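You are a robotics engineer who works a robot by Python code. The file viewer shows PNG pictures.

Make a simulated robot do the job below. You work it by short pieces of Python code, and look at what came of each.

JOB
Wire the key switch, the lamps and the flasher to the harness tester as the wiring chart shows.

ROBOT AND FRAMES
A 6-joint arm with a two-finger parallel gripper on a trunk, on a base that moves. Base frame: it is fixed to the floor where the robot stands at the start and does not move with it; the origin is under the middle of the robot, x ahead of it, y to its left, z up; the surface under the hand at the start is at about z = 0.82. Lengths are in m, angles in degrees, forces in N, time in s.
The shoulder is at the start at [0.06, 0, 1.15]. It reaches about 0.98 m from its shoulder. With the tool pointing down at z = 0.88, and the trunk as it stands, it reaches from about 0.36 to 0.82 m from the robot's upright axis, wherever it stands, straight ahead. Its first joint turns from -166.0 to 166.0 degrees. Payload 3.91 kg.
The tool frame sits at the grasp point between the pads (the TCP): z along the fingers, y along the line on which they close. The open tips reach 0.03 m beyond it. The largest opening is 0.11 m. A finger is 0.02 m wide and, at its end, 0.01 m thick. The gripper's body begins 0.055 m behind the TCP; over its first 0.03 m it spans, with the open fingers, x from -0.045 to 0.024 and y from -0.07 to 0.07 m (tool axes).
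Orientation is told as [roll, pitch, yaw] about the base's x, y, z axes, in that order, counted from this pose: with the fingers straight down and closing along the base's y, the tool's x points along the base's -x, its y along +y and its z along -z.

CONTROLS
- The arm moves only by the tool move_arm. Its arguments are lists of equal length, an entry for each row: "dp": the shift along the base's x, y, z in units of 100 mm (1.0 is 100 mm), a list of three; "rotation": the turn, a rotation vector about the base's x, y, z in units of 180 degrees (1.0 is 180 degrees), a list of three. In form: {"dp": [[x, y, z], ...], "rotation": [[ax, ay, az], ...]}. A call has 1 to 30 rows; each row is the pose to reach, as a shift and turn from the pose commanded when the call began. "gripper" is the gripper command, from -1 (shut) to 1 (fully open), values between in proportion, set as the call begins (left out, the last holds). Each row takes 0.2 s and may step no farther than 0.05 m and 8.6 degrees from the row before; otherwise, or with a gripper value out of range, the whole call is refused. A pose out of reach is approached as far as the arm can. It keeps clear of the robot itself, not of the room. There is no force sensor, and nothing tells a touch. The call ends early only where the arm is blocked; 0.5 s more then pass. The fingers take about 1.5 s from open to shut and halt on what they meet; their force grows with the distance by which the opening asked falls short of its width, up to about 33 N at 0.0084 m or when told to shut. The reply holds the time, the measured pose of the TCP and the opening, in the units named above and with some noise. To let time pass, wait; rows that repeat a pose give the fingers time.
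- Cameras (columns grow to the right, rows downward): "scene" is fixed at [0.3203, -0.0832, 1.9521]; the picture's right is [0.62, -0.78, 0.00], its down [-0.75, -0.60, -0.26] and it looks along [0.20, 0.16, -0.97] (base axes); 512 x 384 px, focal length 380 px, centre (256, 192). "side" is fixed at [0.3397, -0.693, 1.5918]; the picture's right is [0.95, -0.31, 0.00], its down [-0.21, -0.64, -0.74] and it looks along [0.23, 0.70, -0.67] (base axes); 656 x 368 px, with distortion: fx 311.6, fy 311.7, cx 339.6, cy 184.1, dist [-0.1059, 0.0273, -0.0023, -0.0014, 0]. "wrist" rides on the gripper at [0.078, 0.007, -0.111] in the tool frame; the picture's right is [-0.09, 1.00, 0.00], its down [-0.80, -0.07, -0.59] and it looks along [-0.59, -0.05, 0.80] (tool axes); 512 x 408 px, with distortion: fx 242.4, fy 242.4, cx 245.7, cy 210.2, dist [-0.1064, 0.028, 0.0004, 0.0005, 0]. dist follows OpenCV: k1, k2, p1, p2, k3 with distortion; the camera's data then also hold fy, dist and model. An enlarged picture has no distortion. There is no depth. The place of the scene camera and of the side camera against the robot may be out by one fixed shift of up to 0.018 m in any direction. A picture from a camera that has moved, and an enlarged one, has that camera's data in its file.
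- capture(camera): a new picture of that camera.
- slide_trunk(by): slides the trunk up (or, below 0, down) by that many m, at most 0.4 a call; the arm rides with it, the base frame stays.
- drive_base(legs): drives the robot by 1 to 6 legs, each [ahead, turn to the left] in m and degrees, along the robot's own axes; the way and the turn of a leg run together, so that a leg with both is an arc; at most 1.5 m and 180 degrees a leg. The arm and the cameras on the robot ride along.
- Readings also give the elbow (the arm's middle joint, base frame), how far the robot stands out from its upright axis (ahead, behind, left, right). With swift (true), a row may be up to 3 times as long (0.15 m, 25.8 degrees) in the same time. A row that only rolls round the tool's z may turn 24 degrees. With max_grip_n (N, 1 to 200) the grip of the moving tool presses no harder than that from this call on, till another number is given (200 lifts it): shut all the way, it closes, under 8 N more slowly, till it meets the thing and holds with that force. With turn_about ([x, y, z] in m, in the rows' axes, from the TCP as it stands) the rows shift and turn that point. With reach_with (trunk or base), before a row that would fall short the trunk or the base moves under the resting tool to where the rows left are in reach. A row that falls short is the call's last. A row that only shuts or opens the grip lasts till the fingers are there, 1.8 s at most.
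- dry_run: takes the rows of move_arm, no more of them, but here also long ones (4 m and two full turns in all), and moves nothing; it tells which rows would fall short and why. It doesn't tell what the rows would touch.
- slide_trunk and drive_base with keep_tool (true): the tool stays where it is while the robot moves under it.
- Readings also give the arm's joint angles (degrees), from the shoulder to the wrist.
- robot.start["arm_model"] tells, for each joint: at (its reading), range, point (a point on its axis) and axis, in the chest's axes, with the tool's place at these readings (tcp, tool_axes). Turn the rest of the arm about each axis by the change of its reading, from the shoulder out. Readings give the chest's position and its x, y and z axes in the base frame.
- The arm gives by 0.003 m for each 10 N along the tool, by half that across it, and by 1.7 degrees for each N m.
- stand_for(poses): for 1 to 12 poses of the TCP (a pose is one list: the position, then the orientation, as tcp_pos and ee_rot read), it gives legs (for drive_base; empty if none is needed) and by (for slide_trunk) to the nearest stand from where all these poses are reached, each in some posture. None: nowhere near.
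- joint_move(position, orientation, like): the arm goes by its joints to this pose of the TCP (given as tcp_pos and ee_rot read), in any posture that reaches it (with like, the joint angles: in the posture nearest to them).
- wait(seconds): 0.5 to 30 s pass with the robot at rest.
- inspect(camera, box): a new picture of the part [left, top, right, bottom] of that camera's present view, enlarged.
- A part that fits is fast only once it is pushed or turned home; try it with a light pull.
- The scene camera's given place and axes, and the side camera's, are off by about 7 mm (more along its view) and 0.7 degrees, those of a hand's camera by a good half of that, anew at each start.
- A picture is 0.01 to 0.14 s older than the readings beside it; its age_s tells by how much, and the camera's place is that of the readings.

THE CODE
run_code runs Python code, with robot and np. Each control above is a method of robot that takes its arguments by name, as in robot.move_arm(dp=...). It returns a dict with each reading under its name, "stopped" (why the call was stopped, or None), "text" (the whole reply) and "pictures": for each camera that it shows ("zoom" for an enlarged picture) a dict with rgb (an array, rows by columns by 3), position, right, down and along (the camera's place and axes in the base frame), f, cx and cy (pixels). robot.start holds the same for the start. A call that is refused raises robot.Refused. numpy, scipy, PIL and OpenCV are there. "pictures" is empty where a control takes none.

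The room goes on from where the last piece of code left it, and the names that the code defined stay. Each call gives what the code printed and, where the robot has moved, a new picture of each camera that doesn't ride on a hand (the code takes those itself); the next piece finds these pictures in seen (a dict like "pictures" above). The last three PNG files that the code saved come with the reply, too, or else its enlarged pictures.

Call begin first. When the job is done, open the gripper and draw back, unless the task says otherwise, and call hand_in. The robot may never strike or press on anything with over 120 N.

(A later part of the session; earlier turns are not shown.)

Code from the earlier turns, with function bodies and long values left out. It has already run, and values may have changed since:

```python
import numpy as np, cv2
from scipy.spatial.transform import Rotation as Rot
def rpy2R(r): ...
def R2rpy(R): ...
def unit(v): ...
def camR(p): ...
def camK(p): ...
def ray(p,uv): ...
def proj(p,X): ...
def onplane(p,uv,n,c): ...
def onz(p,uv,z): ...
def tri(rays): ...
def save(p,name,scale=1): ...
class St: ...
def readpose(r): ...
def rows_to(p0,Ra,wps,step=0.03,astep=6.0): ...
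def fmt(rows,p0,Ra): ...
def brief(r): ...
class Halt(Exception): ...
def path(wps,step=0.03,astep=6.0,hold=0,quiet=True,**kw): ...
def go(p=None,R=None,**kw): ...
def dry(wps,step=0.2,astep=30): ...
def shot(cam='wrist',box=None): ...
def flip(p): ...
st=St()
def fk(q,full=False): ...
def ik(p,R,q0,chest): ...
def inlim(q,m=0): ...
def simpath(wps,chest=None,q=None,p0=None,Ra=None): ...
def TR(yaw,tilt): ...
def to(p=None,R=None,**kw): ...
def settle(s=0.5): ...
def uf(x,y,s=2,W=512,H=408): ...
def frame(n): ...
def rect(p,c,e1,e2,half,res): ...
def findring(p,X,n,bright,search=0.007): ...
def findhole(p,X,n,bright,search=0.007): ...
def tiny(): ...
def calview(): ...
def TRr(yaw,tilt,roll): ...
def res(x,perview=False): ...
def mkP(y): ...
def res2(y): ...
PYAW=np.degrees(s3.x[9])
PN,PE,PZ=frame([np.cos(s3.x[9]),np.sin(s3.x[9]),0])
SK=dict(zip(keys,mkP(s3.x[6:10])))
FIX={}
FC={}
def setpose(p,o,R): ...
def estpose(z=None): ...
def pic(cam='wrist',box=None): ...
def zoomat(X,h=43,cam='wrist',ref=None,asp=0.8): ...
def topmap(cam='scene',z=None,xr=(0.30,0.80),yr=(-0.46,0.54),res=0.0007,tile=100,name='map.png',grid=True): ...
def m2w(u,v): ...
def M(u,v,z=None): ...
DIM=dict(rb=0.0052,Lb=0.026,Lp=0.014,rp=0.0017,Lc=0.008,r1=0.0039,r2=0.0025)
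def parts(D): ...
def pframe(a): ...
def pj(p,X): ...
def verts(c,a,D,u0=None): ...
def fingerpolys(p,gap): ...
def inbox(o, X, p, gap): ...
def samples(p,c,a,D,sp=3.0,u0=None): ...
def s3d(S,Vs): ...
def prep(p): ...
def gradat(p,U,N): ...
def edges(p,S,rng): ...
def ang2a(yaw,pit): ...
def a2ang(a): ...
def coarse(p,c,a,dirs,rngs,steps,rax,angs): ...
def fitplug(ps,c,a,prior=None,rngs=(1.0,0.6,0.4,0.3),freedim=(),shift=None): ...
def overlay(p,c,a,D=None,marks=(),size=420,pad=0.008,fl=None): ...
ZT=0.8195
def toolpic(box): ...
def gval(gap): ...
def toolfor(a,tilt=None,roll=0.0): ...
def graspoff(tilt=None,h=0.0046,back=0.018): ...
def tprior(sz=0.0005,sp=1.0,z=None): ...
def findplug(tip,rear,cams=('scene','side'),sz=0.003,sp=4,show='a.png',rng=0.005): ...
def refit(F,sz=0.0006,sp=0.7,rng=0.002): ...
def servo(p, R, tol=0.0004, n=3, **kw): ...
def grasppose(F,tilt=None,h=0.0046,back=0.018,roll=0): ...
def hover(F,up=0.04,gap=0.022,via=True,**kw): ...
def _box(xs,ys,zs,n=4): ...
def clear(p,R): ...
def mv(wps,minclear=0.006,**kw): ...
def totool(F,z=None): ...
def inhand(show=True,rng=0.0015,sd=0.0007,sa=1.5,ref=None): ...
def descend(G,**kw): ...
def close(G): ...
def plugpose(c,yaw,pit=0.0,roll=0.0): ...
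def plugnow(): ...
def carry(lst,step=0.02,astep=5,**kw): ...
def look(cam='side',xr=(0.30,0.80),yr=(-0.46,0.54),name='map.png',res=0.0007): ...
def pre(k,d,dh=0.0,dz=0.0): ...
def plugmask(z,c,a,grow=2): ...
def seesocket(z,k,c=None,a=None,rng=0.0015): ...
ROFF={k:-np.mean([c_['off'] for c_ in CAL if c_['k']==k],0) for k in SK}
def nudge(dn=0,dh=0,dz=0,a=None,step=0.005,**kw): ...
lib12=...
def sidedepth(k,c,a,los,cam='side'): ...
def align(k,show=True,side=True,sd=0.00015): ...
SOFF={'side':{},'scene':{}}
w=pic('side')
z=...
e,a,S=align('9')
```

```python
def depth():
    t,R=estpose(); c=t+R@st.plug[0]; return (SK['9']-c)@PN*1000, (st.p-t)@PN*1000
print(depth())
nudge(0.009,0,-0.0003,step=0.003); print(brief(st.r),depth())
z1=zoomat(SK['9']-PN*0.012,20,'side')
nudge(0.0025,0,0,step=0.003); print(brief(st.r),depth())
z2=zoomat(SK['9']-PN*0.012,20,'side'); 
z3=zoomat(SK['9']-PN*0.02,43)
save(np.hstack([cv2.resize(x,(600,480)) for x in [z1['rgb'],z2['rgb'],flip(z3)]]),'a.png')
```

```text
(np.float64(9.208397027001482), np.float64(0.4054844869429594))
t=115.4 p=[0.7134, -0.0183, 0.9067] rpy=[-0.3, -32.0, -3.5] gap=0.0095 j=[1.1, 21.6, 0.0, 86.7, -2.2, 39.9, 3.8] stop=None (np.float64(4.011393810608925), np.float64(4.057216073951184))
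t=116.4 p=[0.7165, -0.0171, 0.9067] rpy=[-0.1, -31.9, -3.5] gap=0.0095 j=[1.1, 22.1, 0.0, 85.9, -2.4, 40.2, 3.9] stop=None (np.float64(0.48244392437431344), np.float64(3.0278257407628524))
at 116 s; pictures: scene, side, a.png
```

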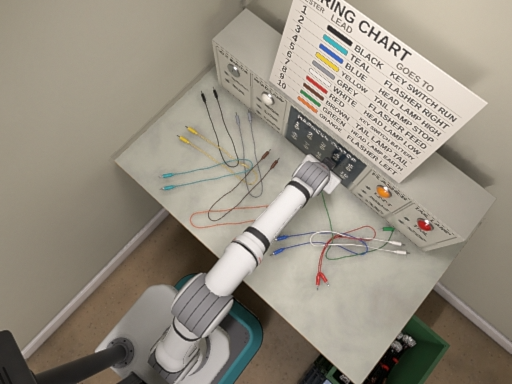

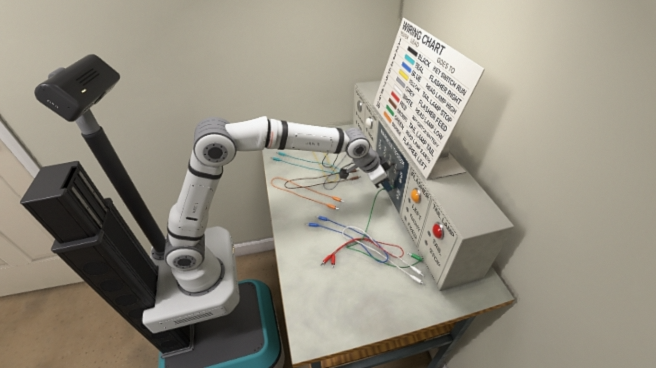

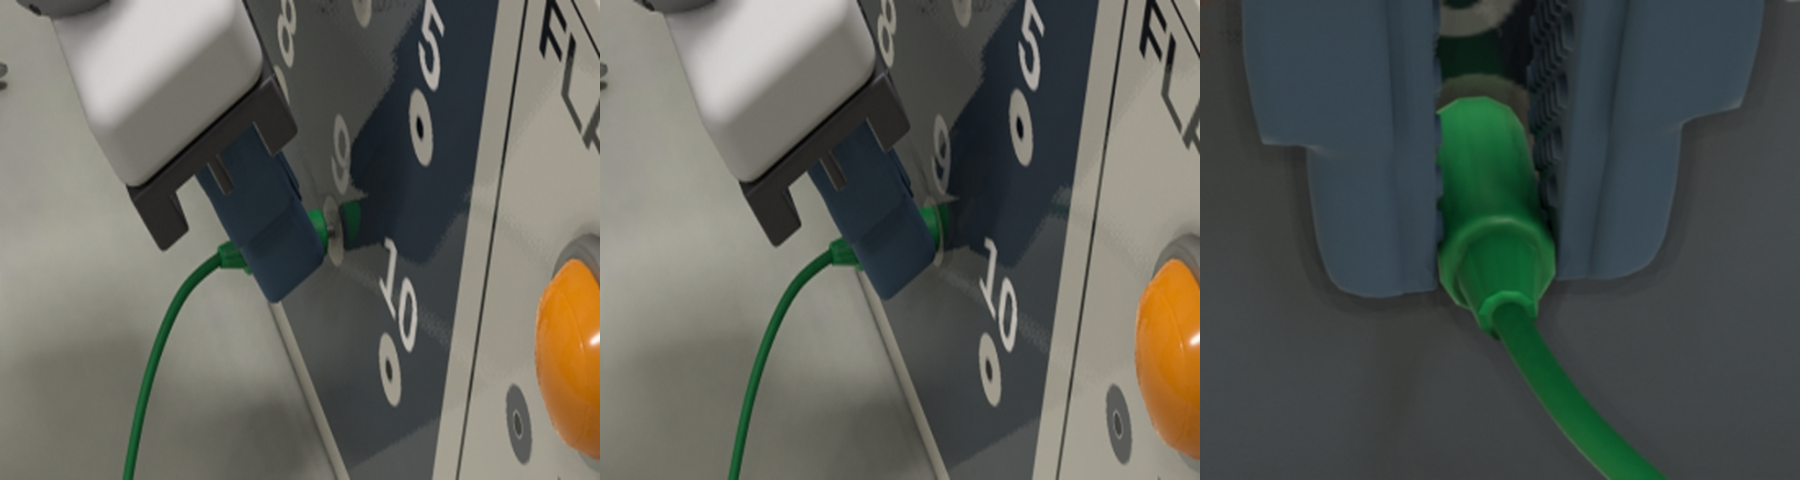

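```python
def depth(k):
    t,R=estpose(); c=t+R@st.plug[0]; return np.round([(SK[k]-c)@PN*1000,(st.p-t)@PN*1000],2)
nudge(0.002,0,0,step=0.003); d=depth('9'); print(d)
z1=zoomat(SK['9']-PN*0.012,20,'side')
nudge(-d[1]/1000+0.0004,0,0,step=0.003); print('neutral',depth('9'))
nudge(-0.001,0,0,step=0.003); print('pull',depth('9'))
z2=zoomat(SK['9']-PN*0.012,20,'side')
nudge(0.001,0,0,step=0.003); print('neutral',depth('9'))
to(gripper=gval(0.02),hold=3); settle(); print(brief(st.r))
to(st.p-st.R[:,2]*0.03,step=0.01); to(st.p-PN*0.04+PZ*0.02); settle()
z3=zoomat(SK['9']-PN*0.012,20,'side')
save(np.hstack([cv2.resize(x['rgb'][100:310,130:390],(520,420)) for x in [z1,z2,z3]]),'a.png')
```

```text
[0.04 4.46]
neutral [0.65 1.42]
pull [0.38 0.11]
neutral [0.62 1.32]
t=122.2 p=[0.7185, -0.0159, 0.9059] rpy=[-0.3, -32.3, -3.6] gap=0.0196 j=[0.9, 22.1, 0.0, 86.0, -2.6, 39.7, 4.2] stop=None
at 125 s; pictures: scene, side, a.png
```

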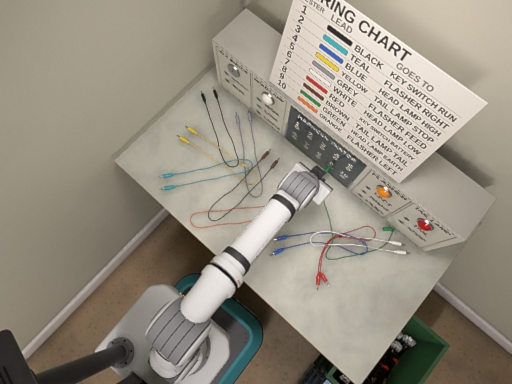

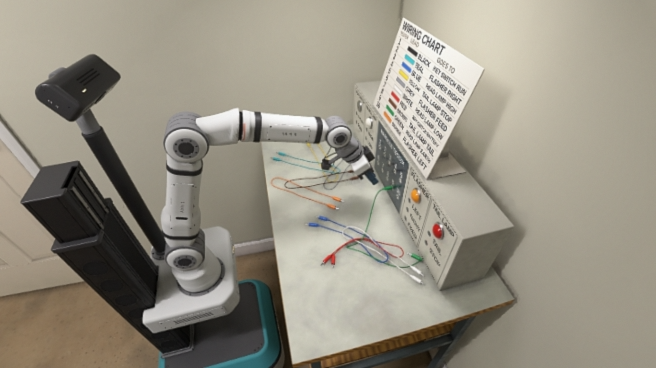

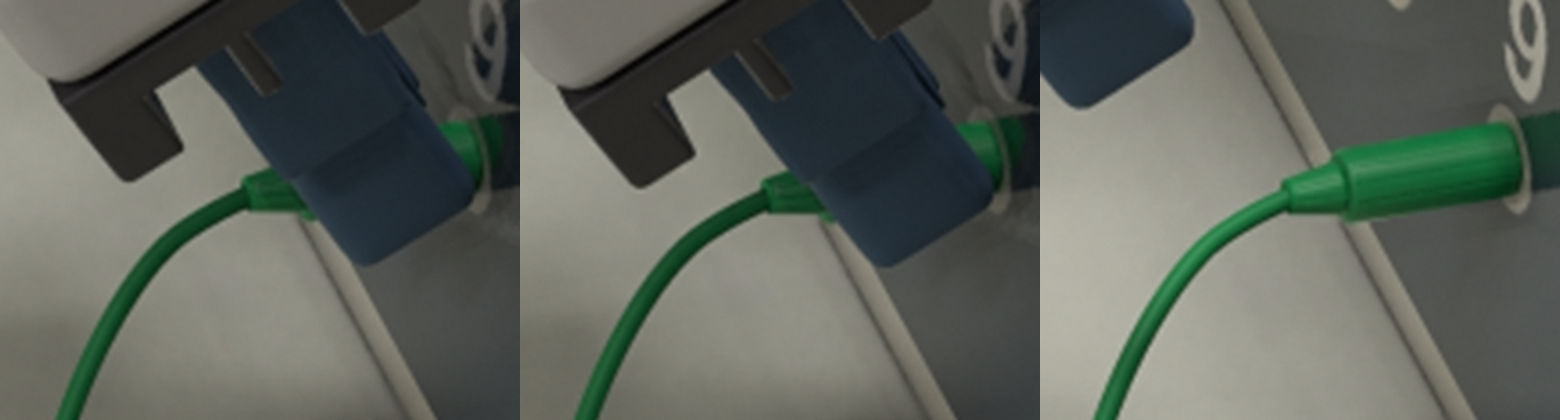

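```python
lib13=r'''
def seated(k,cams=('side','scene'),size=300):
    out=[];ims=[]
    for cam in cams:
        z=zoomat(SK[k]-PN*0.015,20 if cam!='wrist' else 43,cam); prep(z)
        if cam=='side': z['position']=z['position']-SOFF[cam][k]
        c=SK[k]; a=PN; S=samples(z,c,a,DIM,sp=1.5); S=S[S[:,0]>0]
        if len(S)<10: out.append(None); continue
        X=s3d(S,verts(c,a,DIM)); v=unit(np.cross(c-z['position'],a)); ts=np.arange(-0.015,0.0015,0.0001); us=np.arange(-0.0008,0.00081,0.0002)
        sc=np.array([[np.minimum(gradat(z,pj(z,X+a*t+v*u)[None],S[None,:,6:8]),5).mean() for u in us] for t in ts]); i,j=np.unravel_index(sc.argmax(),sc.shape)
        out.append((cam,round(-ts[i]*1000,1),round(float(sc.max()),1))); ims.append(overlay(z,c+a*ts[i]+v*us[j],a,size=size,pad=0.002))
    print('seat',k,[(o[0],float(o[1]),o[2]) for o in out if o]); return np.hstack(ims)
def park(y=0.0):
    mv([([*st.p[:2],max(st.p[2],1.0)],st.R),([0.36,y,1.15],TR(PYAW,10))]); settle()
'''
open('lib13.py','w').write(lib13); exec(lib13)
park(); save(seated('9'),'a.png'); look('scene')
```

```text
seat 9 [('side', 0.4, 5.0), ('scene', 0.6, 5.0)]
at 129 s; pictures: scene, side, a.png, map.png
```

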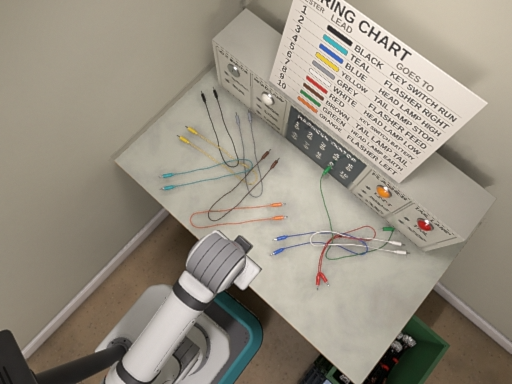

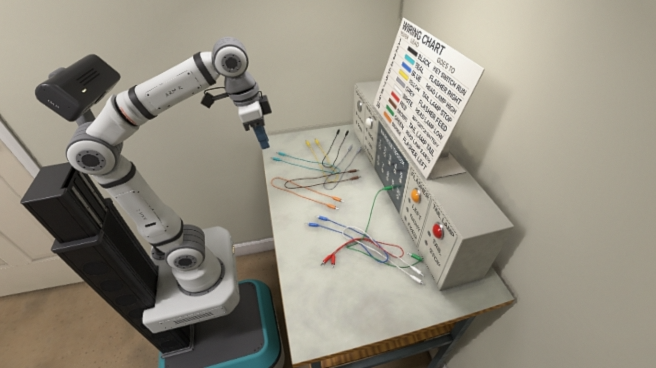

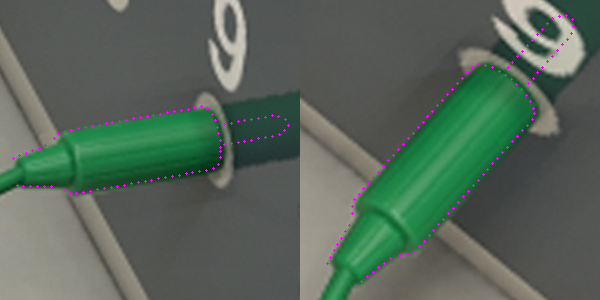

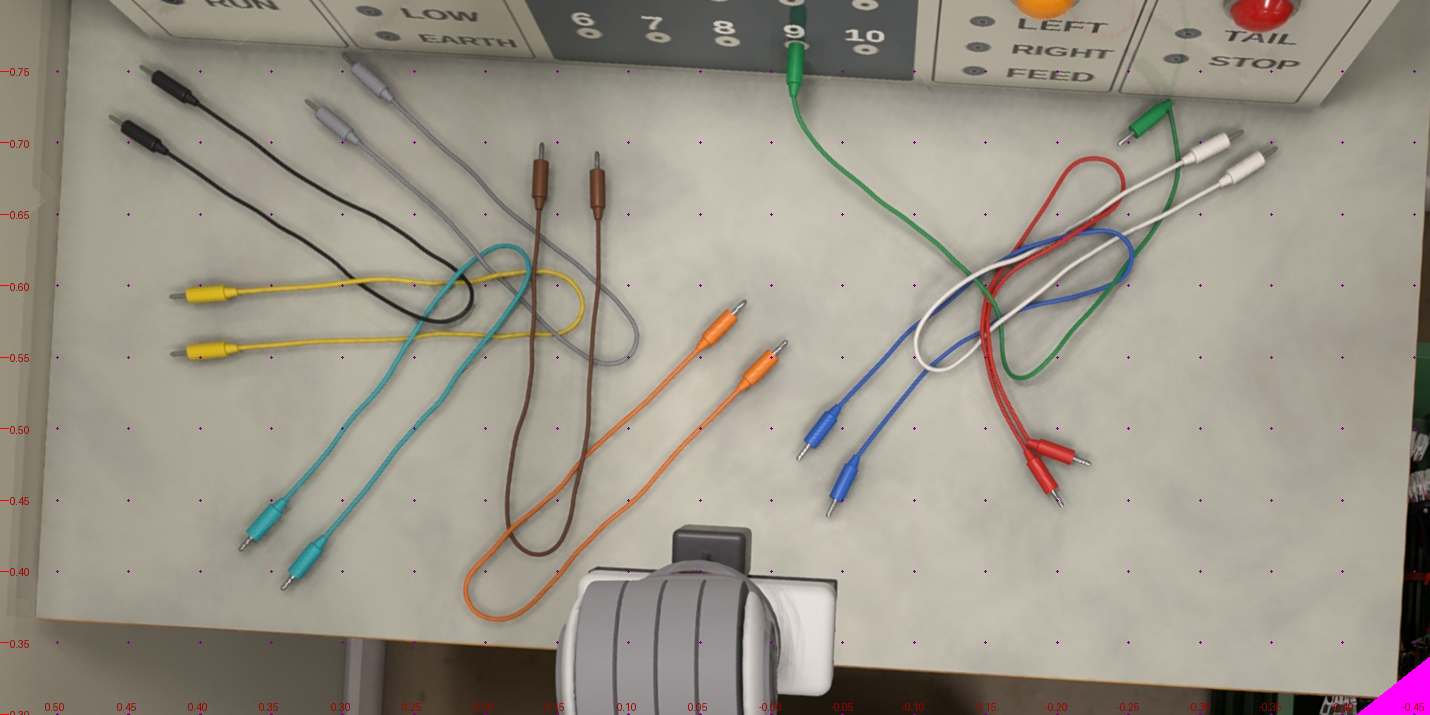

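```python
lib14=r'''
def trunk(z):
    by=z-st.r['chest position'][2]
    r=robot.slide_trunk(by=float(by),keep_tool=True); st.r=r; settle(); st.p,st.R=estpose(); print(brief(st.r),st.r['chest position'])
def footprint(z,p,R,gap,size=500,half=0.045,zz=None):
    c=np.array([p[0],p[1],ZT+0.0015 if zz is None else zz]); res=2*half/size
    im,a,b=rect(z,c,np.array([0,-1.,0]),np.array([-1.,0,0]),half,res); im=im.copy()
    for sg in(1,-1):
        P=np.array([[x,sg*(gap/2+y),0.03] for x,y in[(-0.01,0),(0.01,0),(0.01,0.01),(-0.01,0.01)]])@R.T+p
        cv2.polylines(im,[np.round(np.c_[(c[1]+half-P[:,1])/res,(c[0]+half-P[:,0])/res]).astype(np.int32)],True,(255,0,255),1)
    return im[:size,:size]
'''
open('lib14.py','w').write(lib14); exec(lib14)
to([0.45,0.0,1.05],TR(0,0)); trunk(1.02)
A=M(476,610); print(A)
Rg=TR(46,0); pg=np.array([A[0],A[1],ZT+0.0308])
zs=[zoomat(A,22,'scene'),zoomat(A,22,'side')]
to(pg+[0,0,0.06],Rg,gripper=gval(0.02)); settle(); zs.append(zoomat(A,70))
save(np.hstack([footprint(z,pg,Rg,0.02,400) for z in zs]),'a.png')
```

```text
t=134.3 p=[0.4516, -0.0004, 1.0489] rpy=[0.1, 0.1, 0.2] gap=0.0196 j=[0.2, 2.7, 0.0, 118.6, 0.2, 58.7, -0.5] stop=None [0.0004, -0.0009, 1.0164]
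[0.373  0.2068 0.8235]
at 137 s; pictures: scene, side, a.png
```

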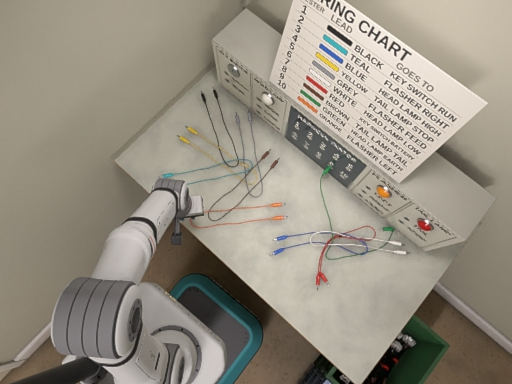

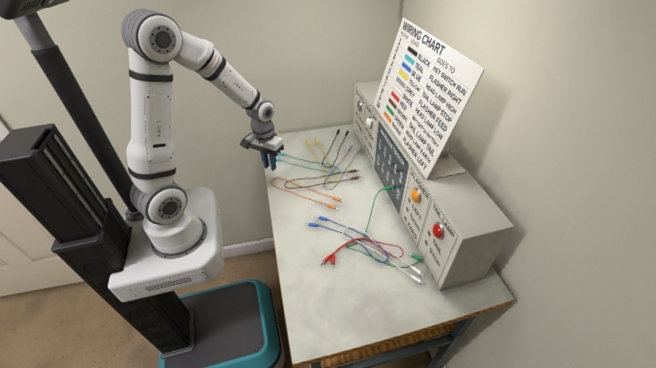

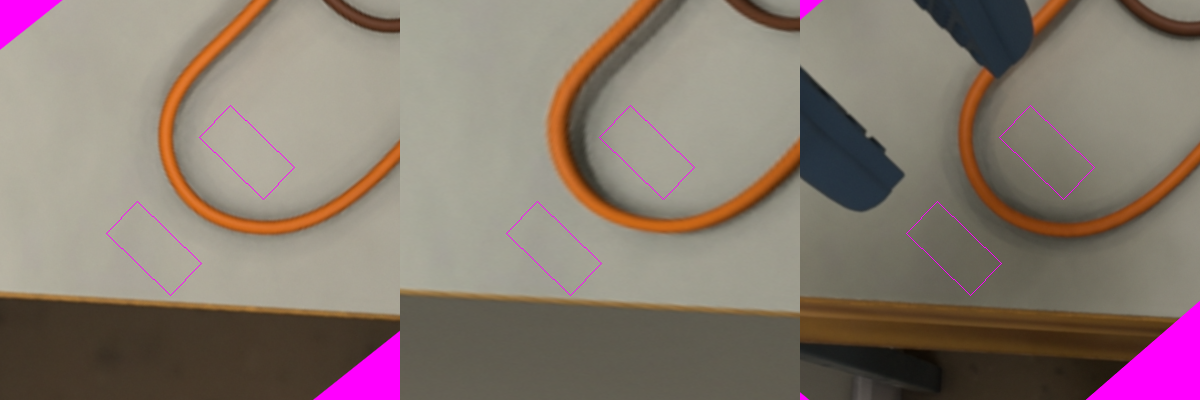

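```python
lib15=r'''
def lowerto(p,R):
    t,Rt=estpose(); to(p+(st.p-t)+[0,0,0.008],R,step=0.02); settle()
    t,Rt=estpose(); to(st.p+(p-t),step=0.004); settle(); t,Rt=estpose(); e=p-t
    if abs(e[2])>0.0005: to(st.p+e*[0,0,1]); settle(); t,Rt=estpose(); e=p-t
    print('lowered, err',(e*1000).round(1))
'''
open('lib15.py','w').write(lib15); exec(lib15)
lowerto(pg,Rg)
to(gripper=-1,hold=3); settle(); print(brief(st.r))
to(st.p+[0.015,-0.015,0.10],step=0.015); settle(); print(brief(st.r))
z=pic('side',[240,120,380,230]); save(z,'a.png',1.5)
```

```text
lowered, err [0.2 0.4 0.2]
t=142.8 p=[0.3734, 0.2067, 0.85] rpy=[0.0, 0.1, 46.0] gap=0.0014 j=[-33.4, 21.8, 0.0, 133.1, 0.0, 25.2, -12.6] stop=None
t=145.2 p=[0.3863, 0.1909, 0.9486] rpy=[0.1, 0.1, 46.0] gap=0.0013 j=[-30.3, 9.5, 0.0, 128.7, 0.0, 41.9, -15.6] stop=None
at 145 s; pictures: scene, side, a.png
```

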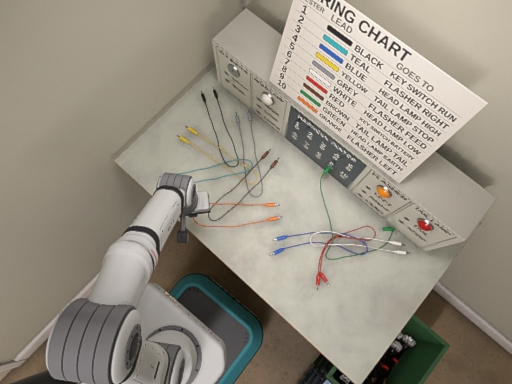

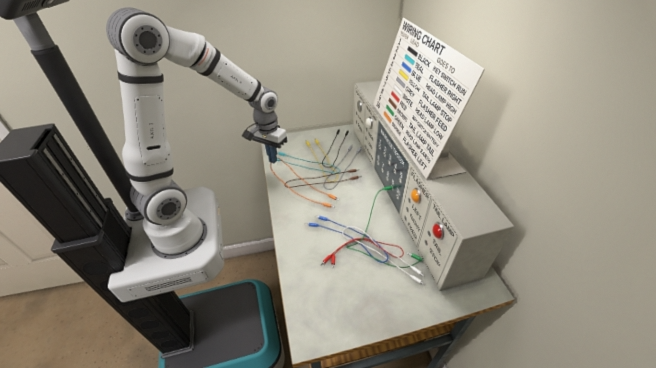

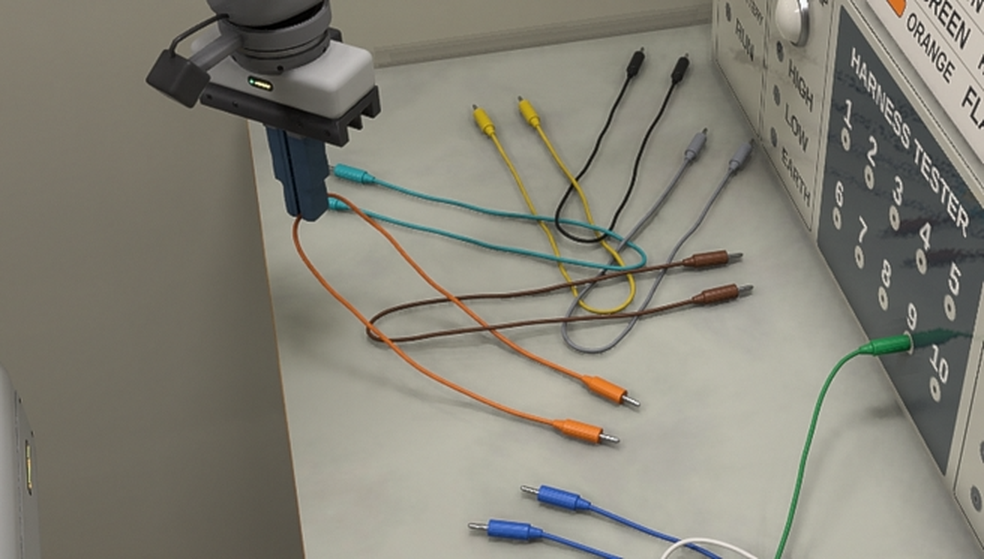

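```python
mv([([0.41,0.165,1.05],st.R),([0.44,0.14,1.12],st.R),([0.45,0.13,1.17],st.R)],step=0.015); settle(1); print(brief(st.r))
z=pic('side',[230,70,390,230]); save(z,'a.png',1.7)
```

```text
t=150.3 p=[0.4498, 0.1301, 1.1704] rpy=[0.1, 0.1, 46.0] gap=0.0013 j=[-18.4, 0.6, 0.0, 101.5, 0.0, 78.0, -27.6] stop=None
at 150 s; pictures: scene, side, a.png
```

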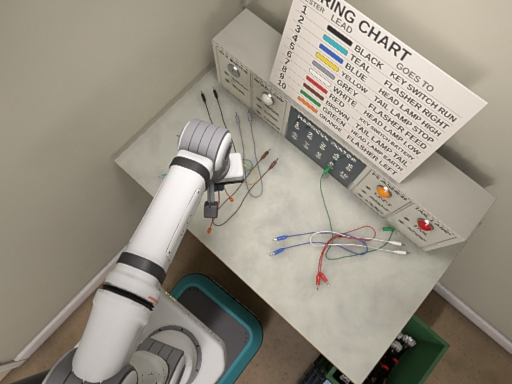

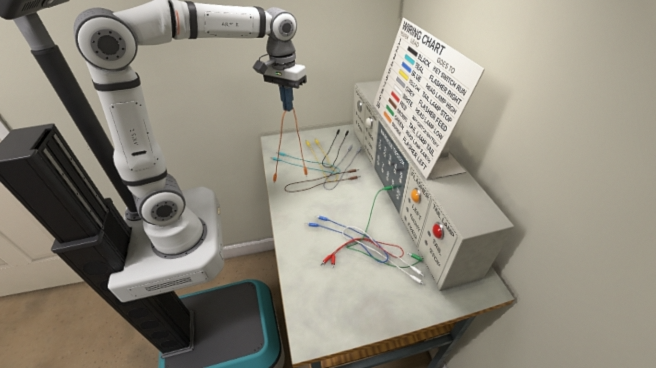

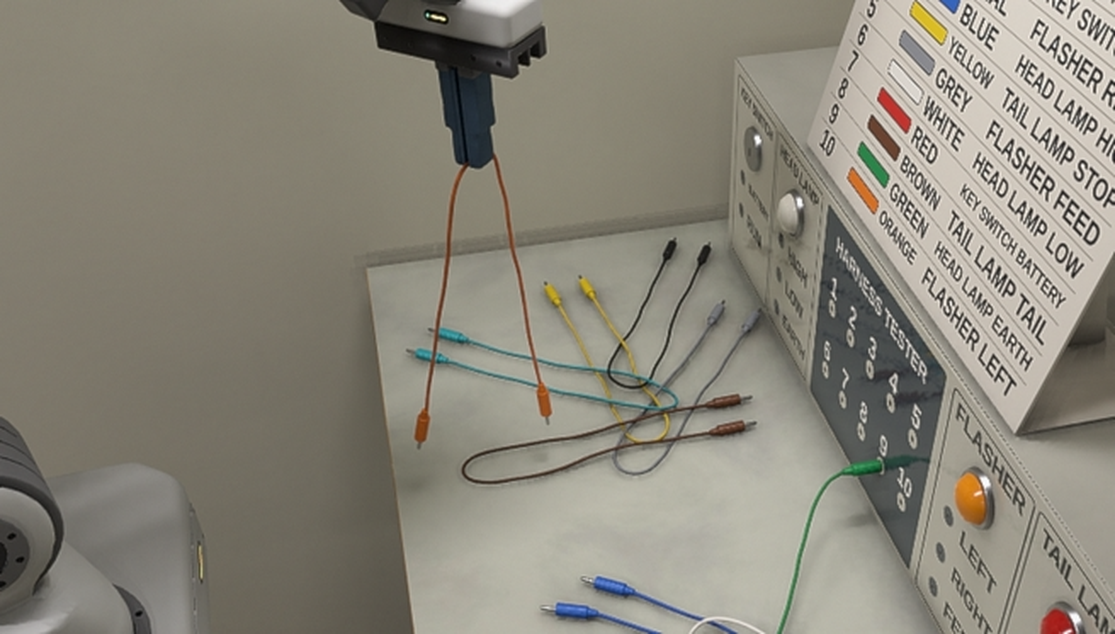

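```python
Rp=TR(90,0)
mv([([0.47,0.1,1.20],st.R),([0.52,-0.2,1.20],TR(75,0)),([0.57,-0.355,1.18],Rp)],step=0.02); settle(2)
z=pic('side',[280,120,470,368]); save(z,'a.png',1)
print(brief(st.r))
```

```text
t=161.4 p=[0.5695, -0.3542, 1.179] rpy=[-0.1, 0.1, 89.9] gap=0.0013 j=[34.9, 33.4, 0.0, 53.9, 0.0, 92.5, -124.7] stop=None
at 162 s; pictures: scene, side, a.png
```

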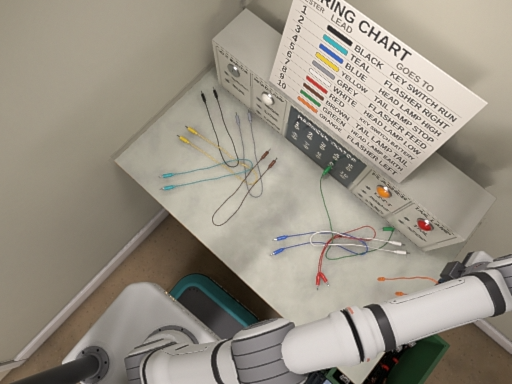

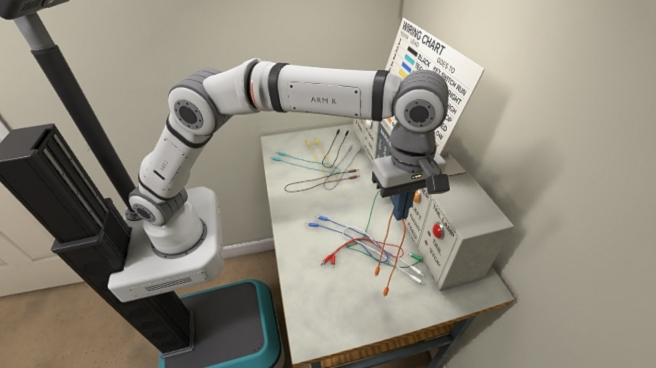

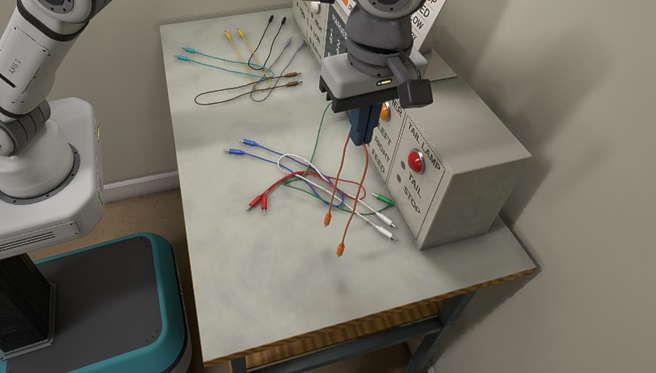

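```python
Sx=pic('scene');Dx=pic('side')
print(tri([ray(Sx,(378,279)),ray(Dx,(376,275))]),tri([ray(Sx,(396,294)),ray(Dx,(385,296))]))
y=-0.35
mv([([0.58,y,1.145],Rp),([0.54,y,1.10],Rp),([0.47,y,1.04],Rp),([0.41,y,0.96],Rp),([0.37,y,0.885],Rp),([0.365,y,0.858],Rp)],step=0.015); settle()
z=pic('side',[270,210,470,368]); save(z,'a.png',1.3)
```

```text
(array([ 0.5658, -0.3098,  0.8752]), [0.00011736732669908647, 0.00011736732669938429]) (array([ 0.5642, -0.3705,  0.8725]), [0.00038824701260298987, 0.00038824701260305677])
at 170 s; pictures: scene, side, a.png
```

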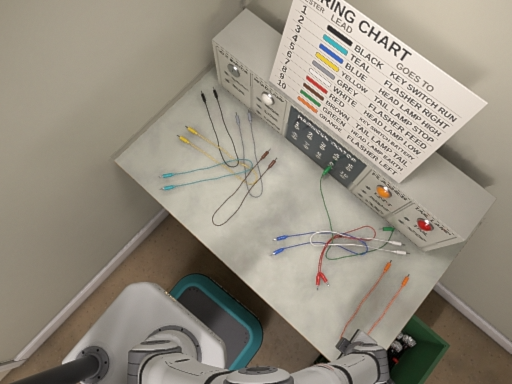

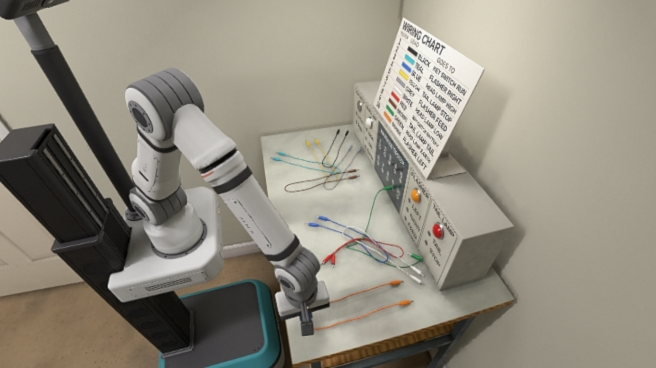

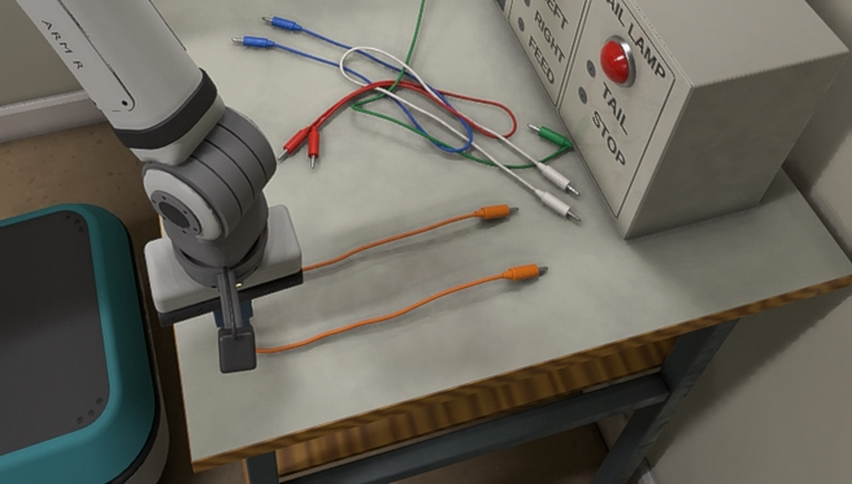

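```python
to(gripper=gval(0.014),hold=3); to(st.p+[0,0,0.06],step=0.015); settle()
def park(y=0.0,yaw=None):
    mv([([*st.p[:2],max(st.p[2],1.0)],st.R),([0.33,y,1.15],TR(PYAW if yaw is None else yaw,5))]); settle()
park(); look('scene')
```

```text
at 186 s; pictures: scene, side, map.png
```

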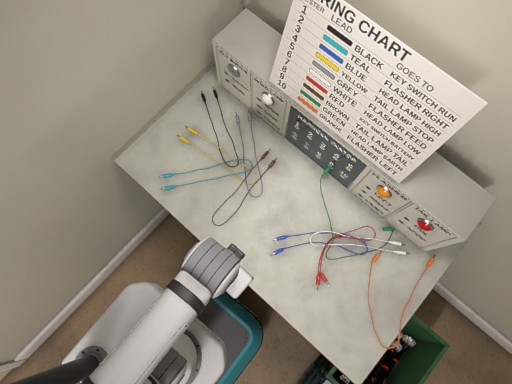

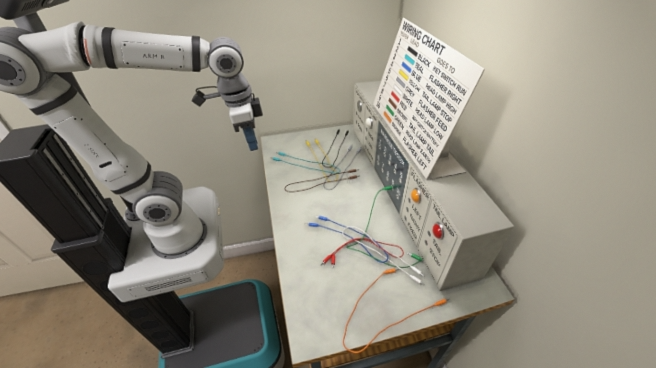

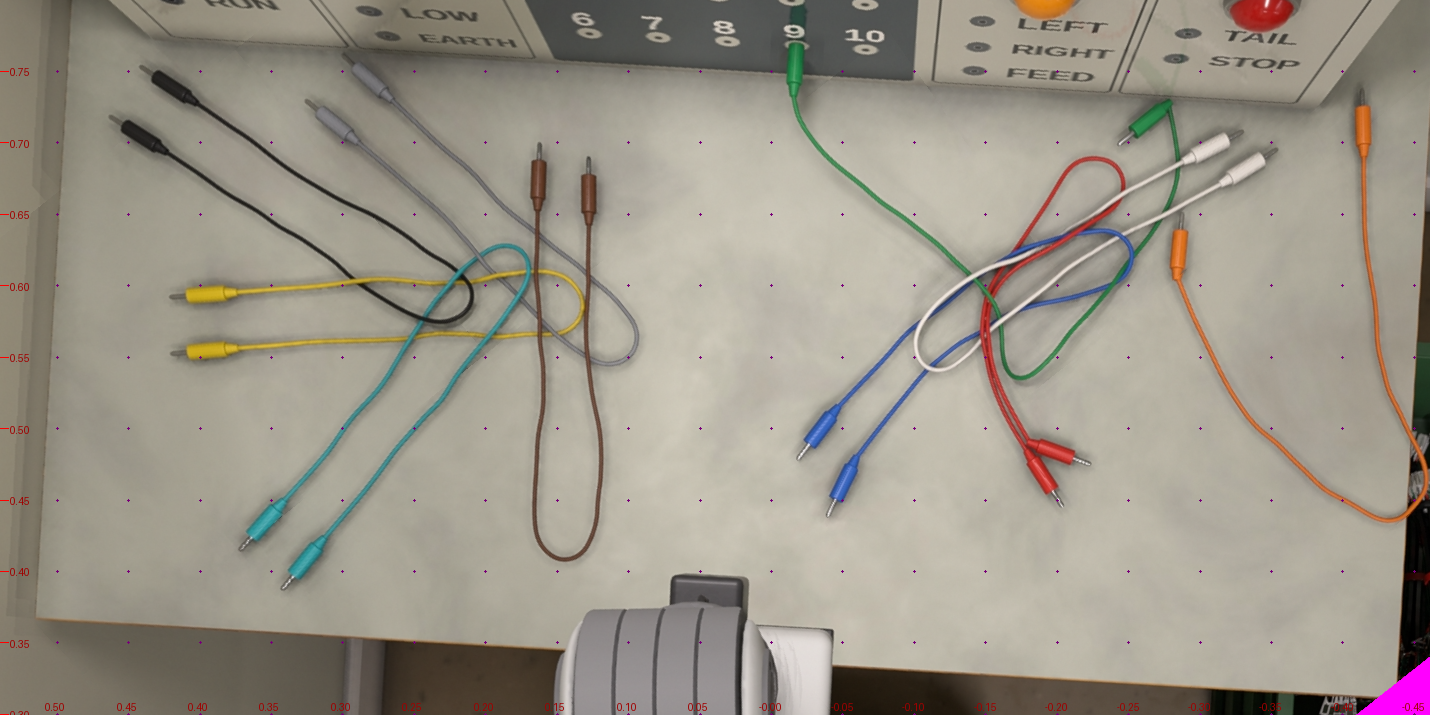

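```python
z1=pic('side',[320,250,470,368]); settle(3); z2=pic('side',[320,250,470,368])
print(np.abs(z1['rgb'].astype(int)-z2['rgb']).max(2).astype(float).__gt__(40).sum())
save(z2,'a.png',1.6)
Sx=pic('scene');Dx=pic('side'); print(tri([ray(Sx,(385,348)),ray(Dx,(347,349))]))
print(st.r['text'])
```

```text
0
(array([ 0.44  , -0.4422,  0.8123]), [0.0023162005104520066, 0.0023162005104518826])
time: 191.2
tcp_pos: [0.3311, 0.0037, 1.1487]
ee_rot: [0.0, -5.1, -3.2]
finger_gap: 0.0142
joint angles: [-0.9, -22.2, 0.0, 125.5, -0.3, 71.6, 4.2]
elbow: [-0.0557, -0.0018, 1.3986]
trunk travel left (down, up): [-0.443, 0.167]
robot x, y, heading: [0.0013, -0.0012, 0.2]
stands out: [0.371, 0.26, 0.263, 0.263]
chest position: [0.0003, -0.0009, 1.0164]
chest axes: [[1.0, 0.0, 0.0], [0.0, 1.0, 0.0], [0.0, 0.0, 1.0]]
at 191 s; pictures: scene, side, a.png
```

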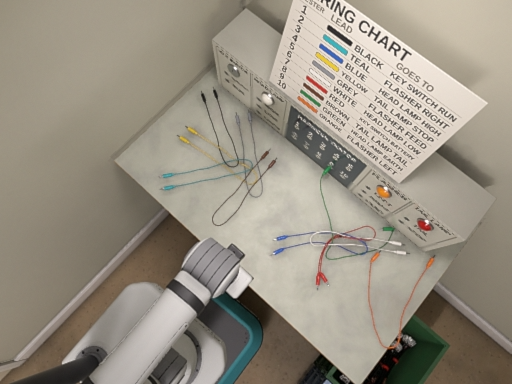

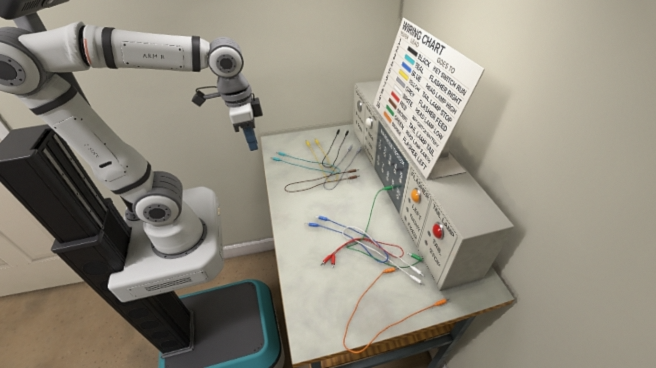

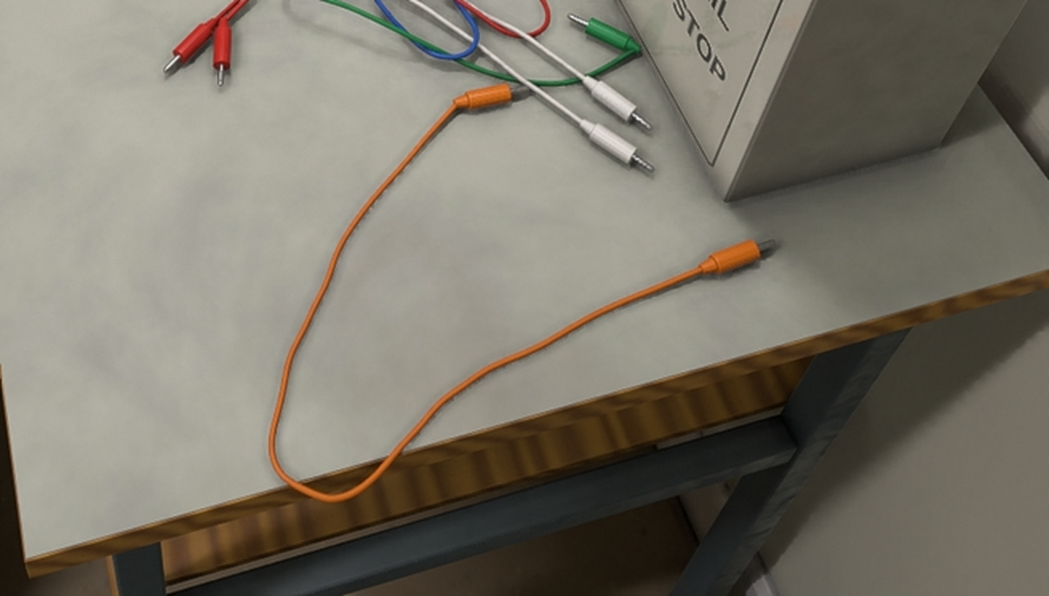

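```python
lib16=r'''
def hovercord(A,yaw,gap=0.018,zc=None):
    R=TR(yaw,0); p=np.array([A[0],A[1],(ZT+0.0308) if zc is None else zc])
    zs=[zoomat(A,22,'scene'),zoomat(A,22,'side')]
    mv([([*st.p[:2],max(st.p[2],0.97)],st.R),([*p[:2],0.97],R),(p+[0,0,0.06],R)],gripper=gval(gap)); settle(); zs.append(zoomat(A,70))
    save(np.hstack([footprint(z,p,R,gap,360) for z in zs]),'a.png'); return p,R
def release_cord():
    to(hold=3,max_grip_n=1); g0=st.r['finger_gap']
    to(gripper=gval(0.006),hold=3); g1=st.r['finger_gap']; to(gripper=gval(0.016),hold=3,max_grip_n=200); print('release',g0,g1,st.r['finger_gap'])
'''
open('lib16.py','w').write(lib16); exec(lib16)
A=M(565,559); pg,Rg=hovercord(A,90)
lowerto(pg,Rg)
to(gripper=gval(0.0005),max_grip_n=6,hold=5); settle(); print(brief(st.r))
to(st.p+[0.0,0,0.05],step=0.015); settle(); print(brief(st.r))
z1=pic('side',[260,140,380,220])
to(st.p+[0.0,0,-0.046],step=0.015); settle()
release_cord(); z2=pic('side',[260,140,380,220])
to(st.p+[0.0,0,0.05],step=0.015); settle(); z3=pic('side',[260,140,380,220])
save(np.hstack([z['rgb'] for z in [z1,z2,z3]]),'b.png')
```

```text
lowered, err [ 1.1  0.3 -0.4]
t=201.6 p=[0.4075, 0.1436, 0.8515] rpy=[-0.2, 0.0, 89.9] gap=0.0026 j=[-22.7, 21.7, 0.0, 132.8, -0.3, 25.3, -67.1] stop=None
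t=203.6 p=[0.4074, 0.1443, 0.9019] rpy=[-0.2, 0.0, 89.9] gap=0.0026 j=[-22.5, 15.0, 0.0, 131.4, -0.2, 33.4, -67.3] stop=None
release 0.0026 0.0058 0.016
at 210 s; pictures: scene, side, a.png, b.png
```

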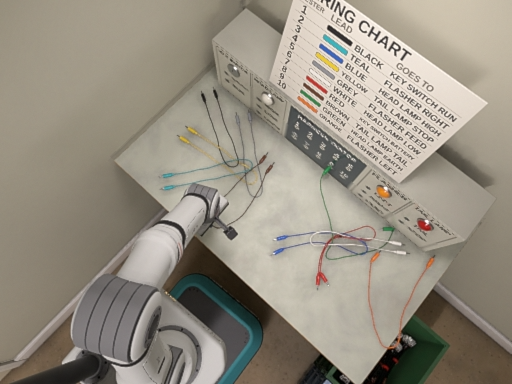

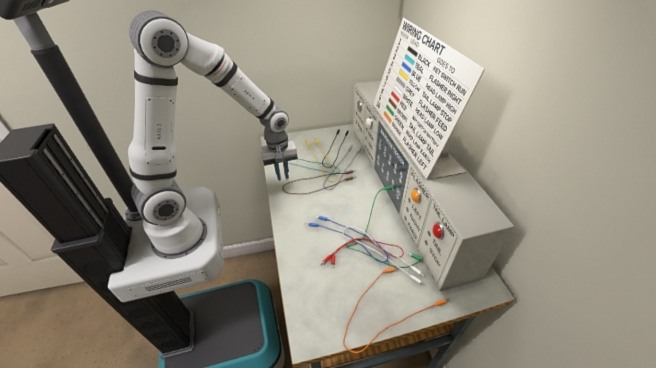

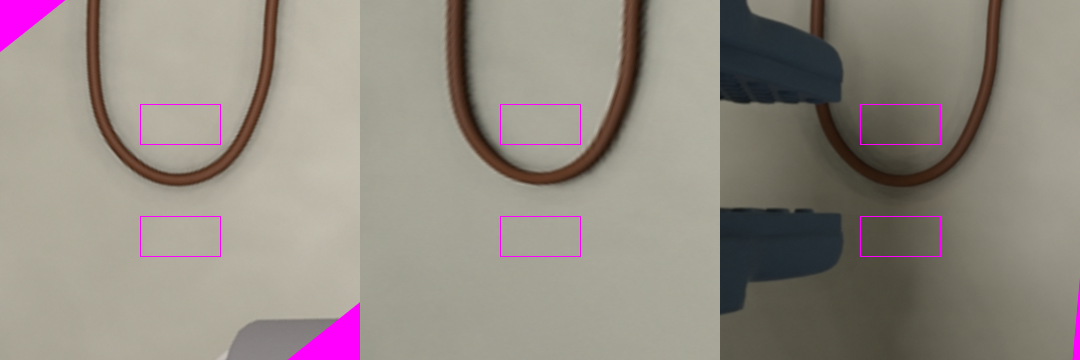

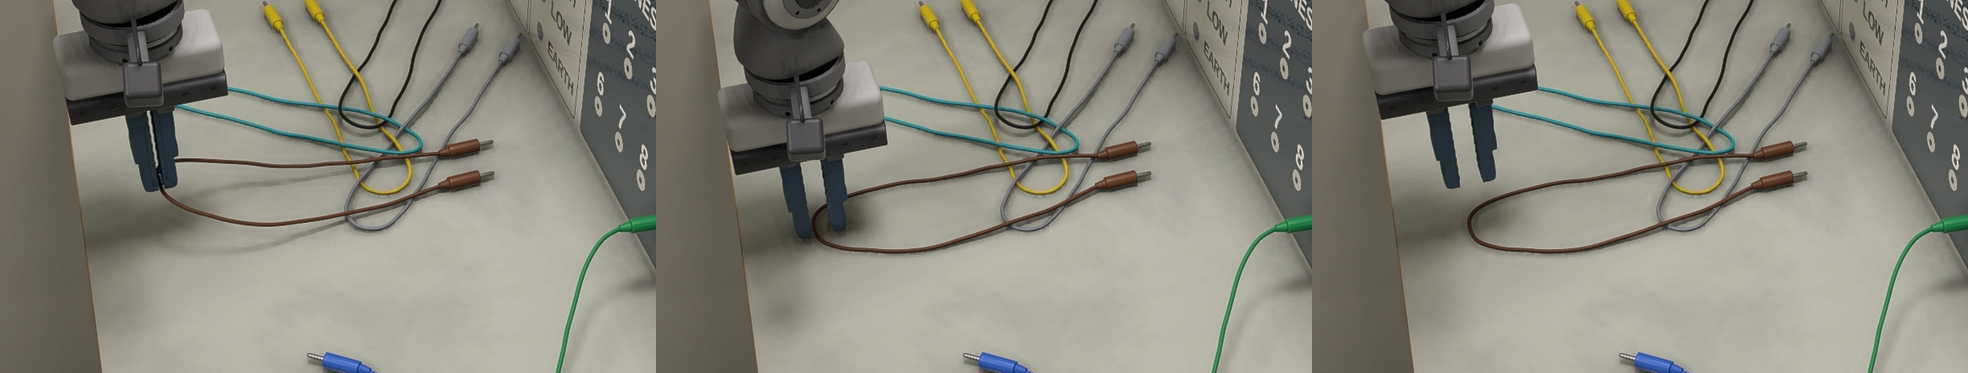

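```python
lib17=r'''
def grabcord(p,R,n=6):
    lowerto(p,R); to(gripper=gval(0.0005),max_grip_n=n,hold=5); settle(); print('cord gap',st.r['finger_gap'])
def laypath(tip,d,R,L=0.30):
    d=np.array([np.cos(np.radians(d)),np.sin(np.radians(d)),0]); t=np.array([tip[0],tip[1],0])
    return [(t-d*s+[0,0,z],R) for s,z in [(0.03,1.145),(0.075,1.10),(0.15,1.04),(0.22,0.96),(0.275,0.885),(0.285,0.856)]]
'''
open('lib17.py','w').write(lib17); exec(lib17)
z=zoomat(A,70); save(footprint(z,pg,Rg,0.016,300),'a.png')
grabcord(pg,Rg)
mv([([0.43,0.143,0.95],st.R),([0.50,0.14,1.08],st.R),([0.55,0.13,1.19],st.R)],step=0.02); settle()
mv([([0.40,-0.29,1.19],TR(0,0))],step=0.02); settle(2); print(brief(st.r))
z=pic('side',[240,150,440,368]); save(z,'b.png',1)
```

```text
lowered, err [-0.   0.6 -0.2]
cord gap 0.0028
t=228.1 p=[0.3991, -0.2899, 1.189] rpy=[0.0, 0.3, 0.0] gap=0.0028 j=[40.5, 5.4, 0.0, 93.1, -0.1, 81.6, -40.4] stop=None
at 228 s; pictures: scene, side, a.png, b.png
```

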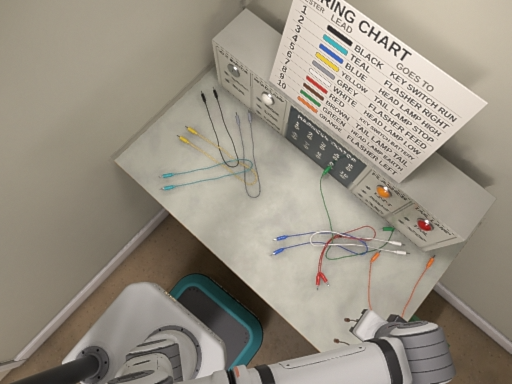

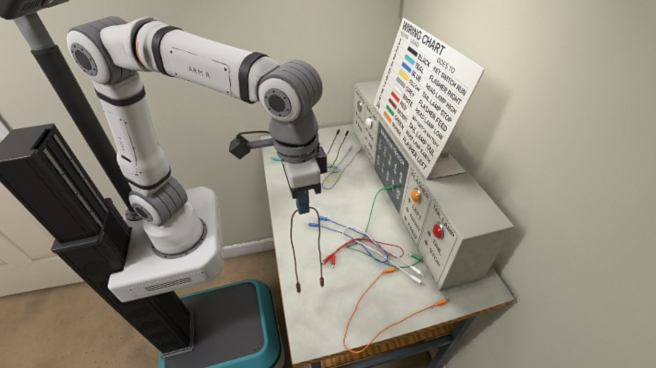

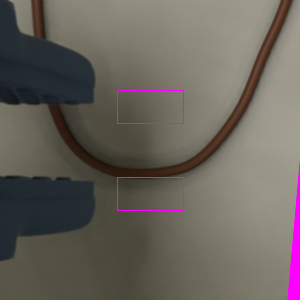

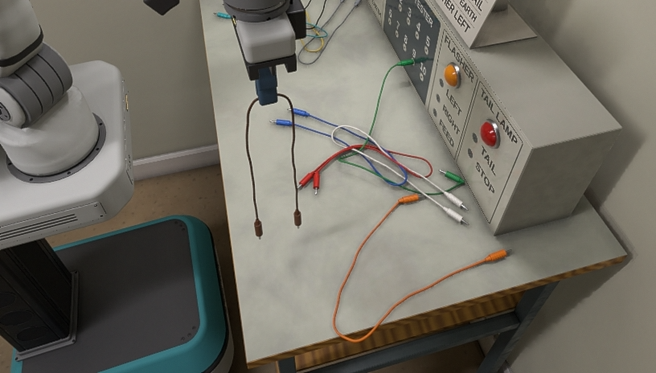

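```python
mv(laypath((0.39,-0.33),-90,st.R),step=0.015); settle()
z1=pic('side',[250,170,420,340]); release_cord(); z2=pic('side',[250,170,420,340])
to(st.p+[0,0,0.06],step=0.015); settle(); z3=pic('side',[250,170,420,340])
save(np.hstack([z['rgb'][:,120:540] for z in [z1,z2,z3]]),'b.png')
park(-0.05); look('scene')
```

```text
release 0.0028 0.005 0.0164
at 246 s; pictures: scene, side, b.png, map.png
```

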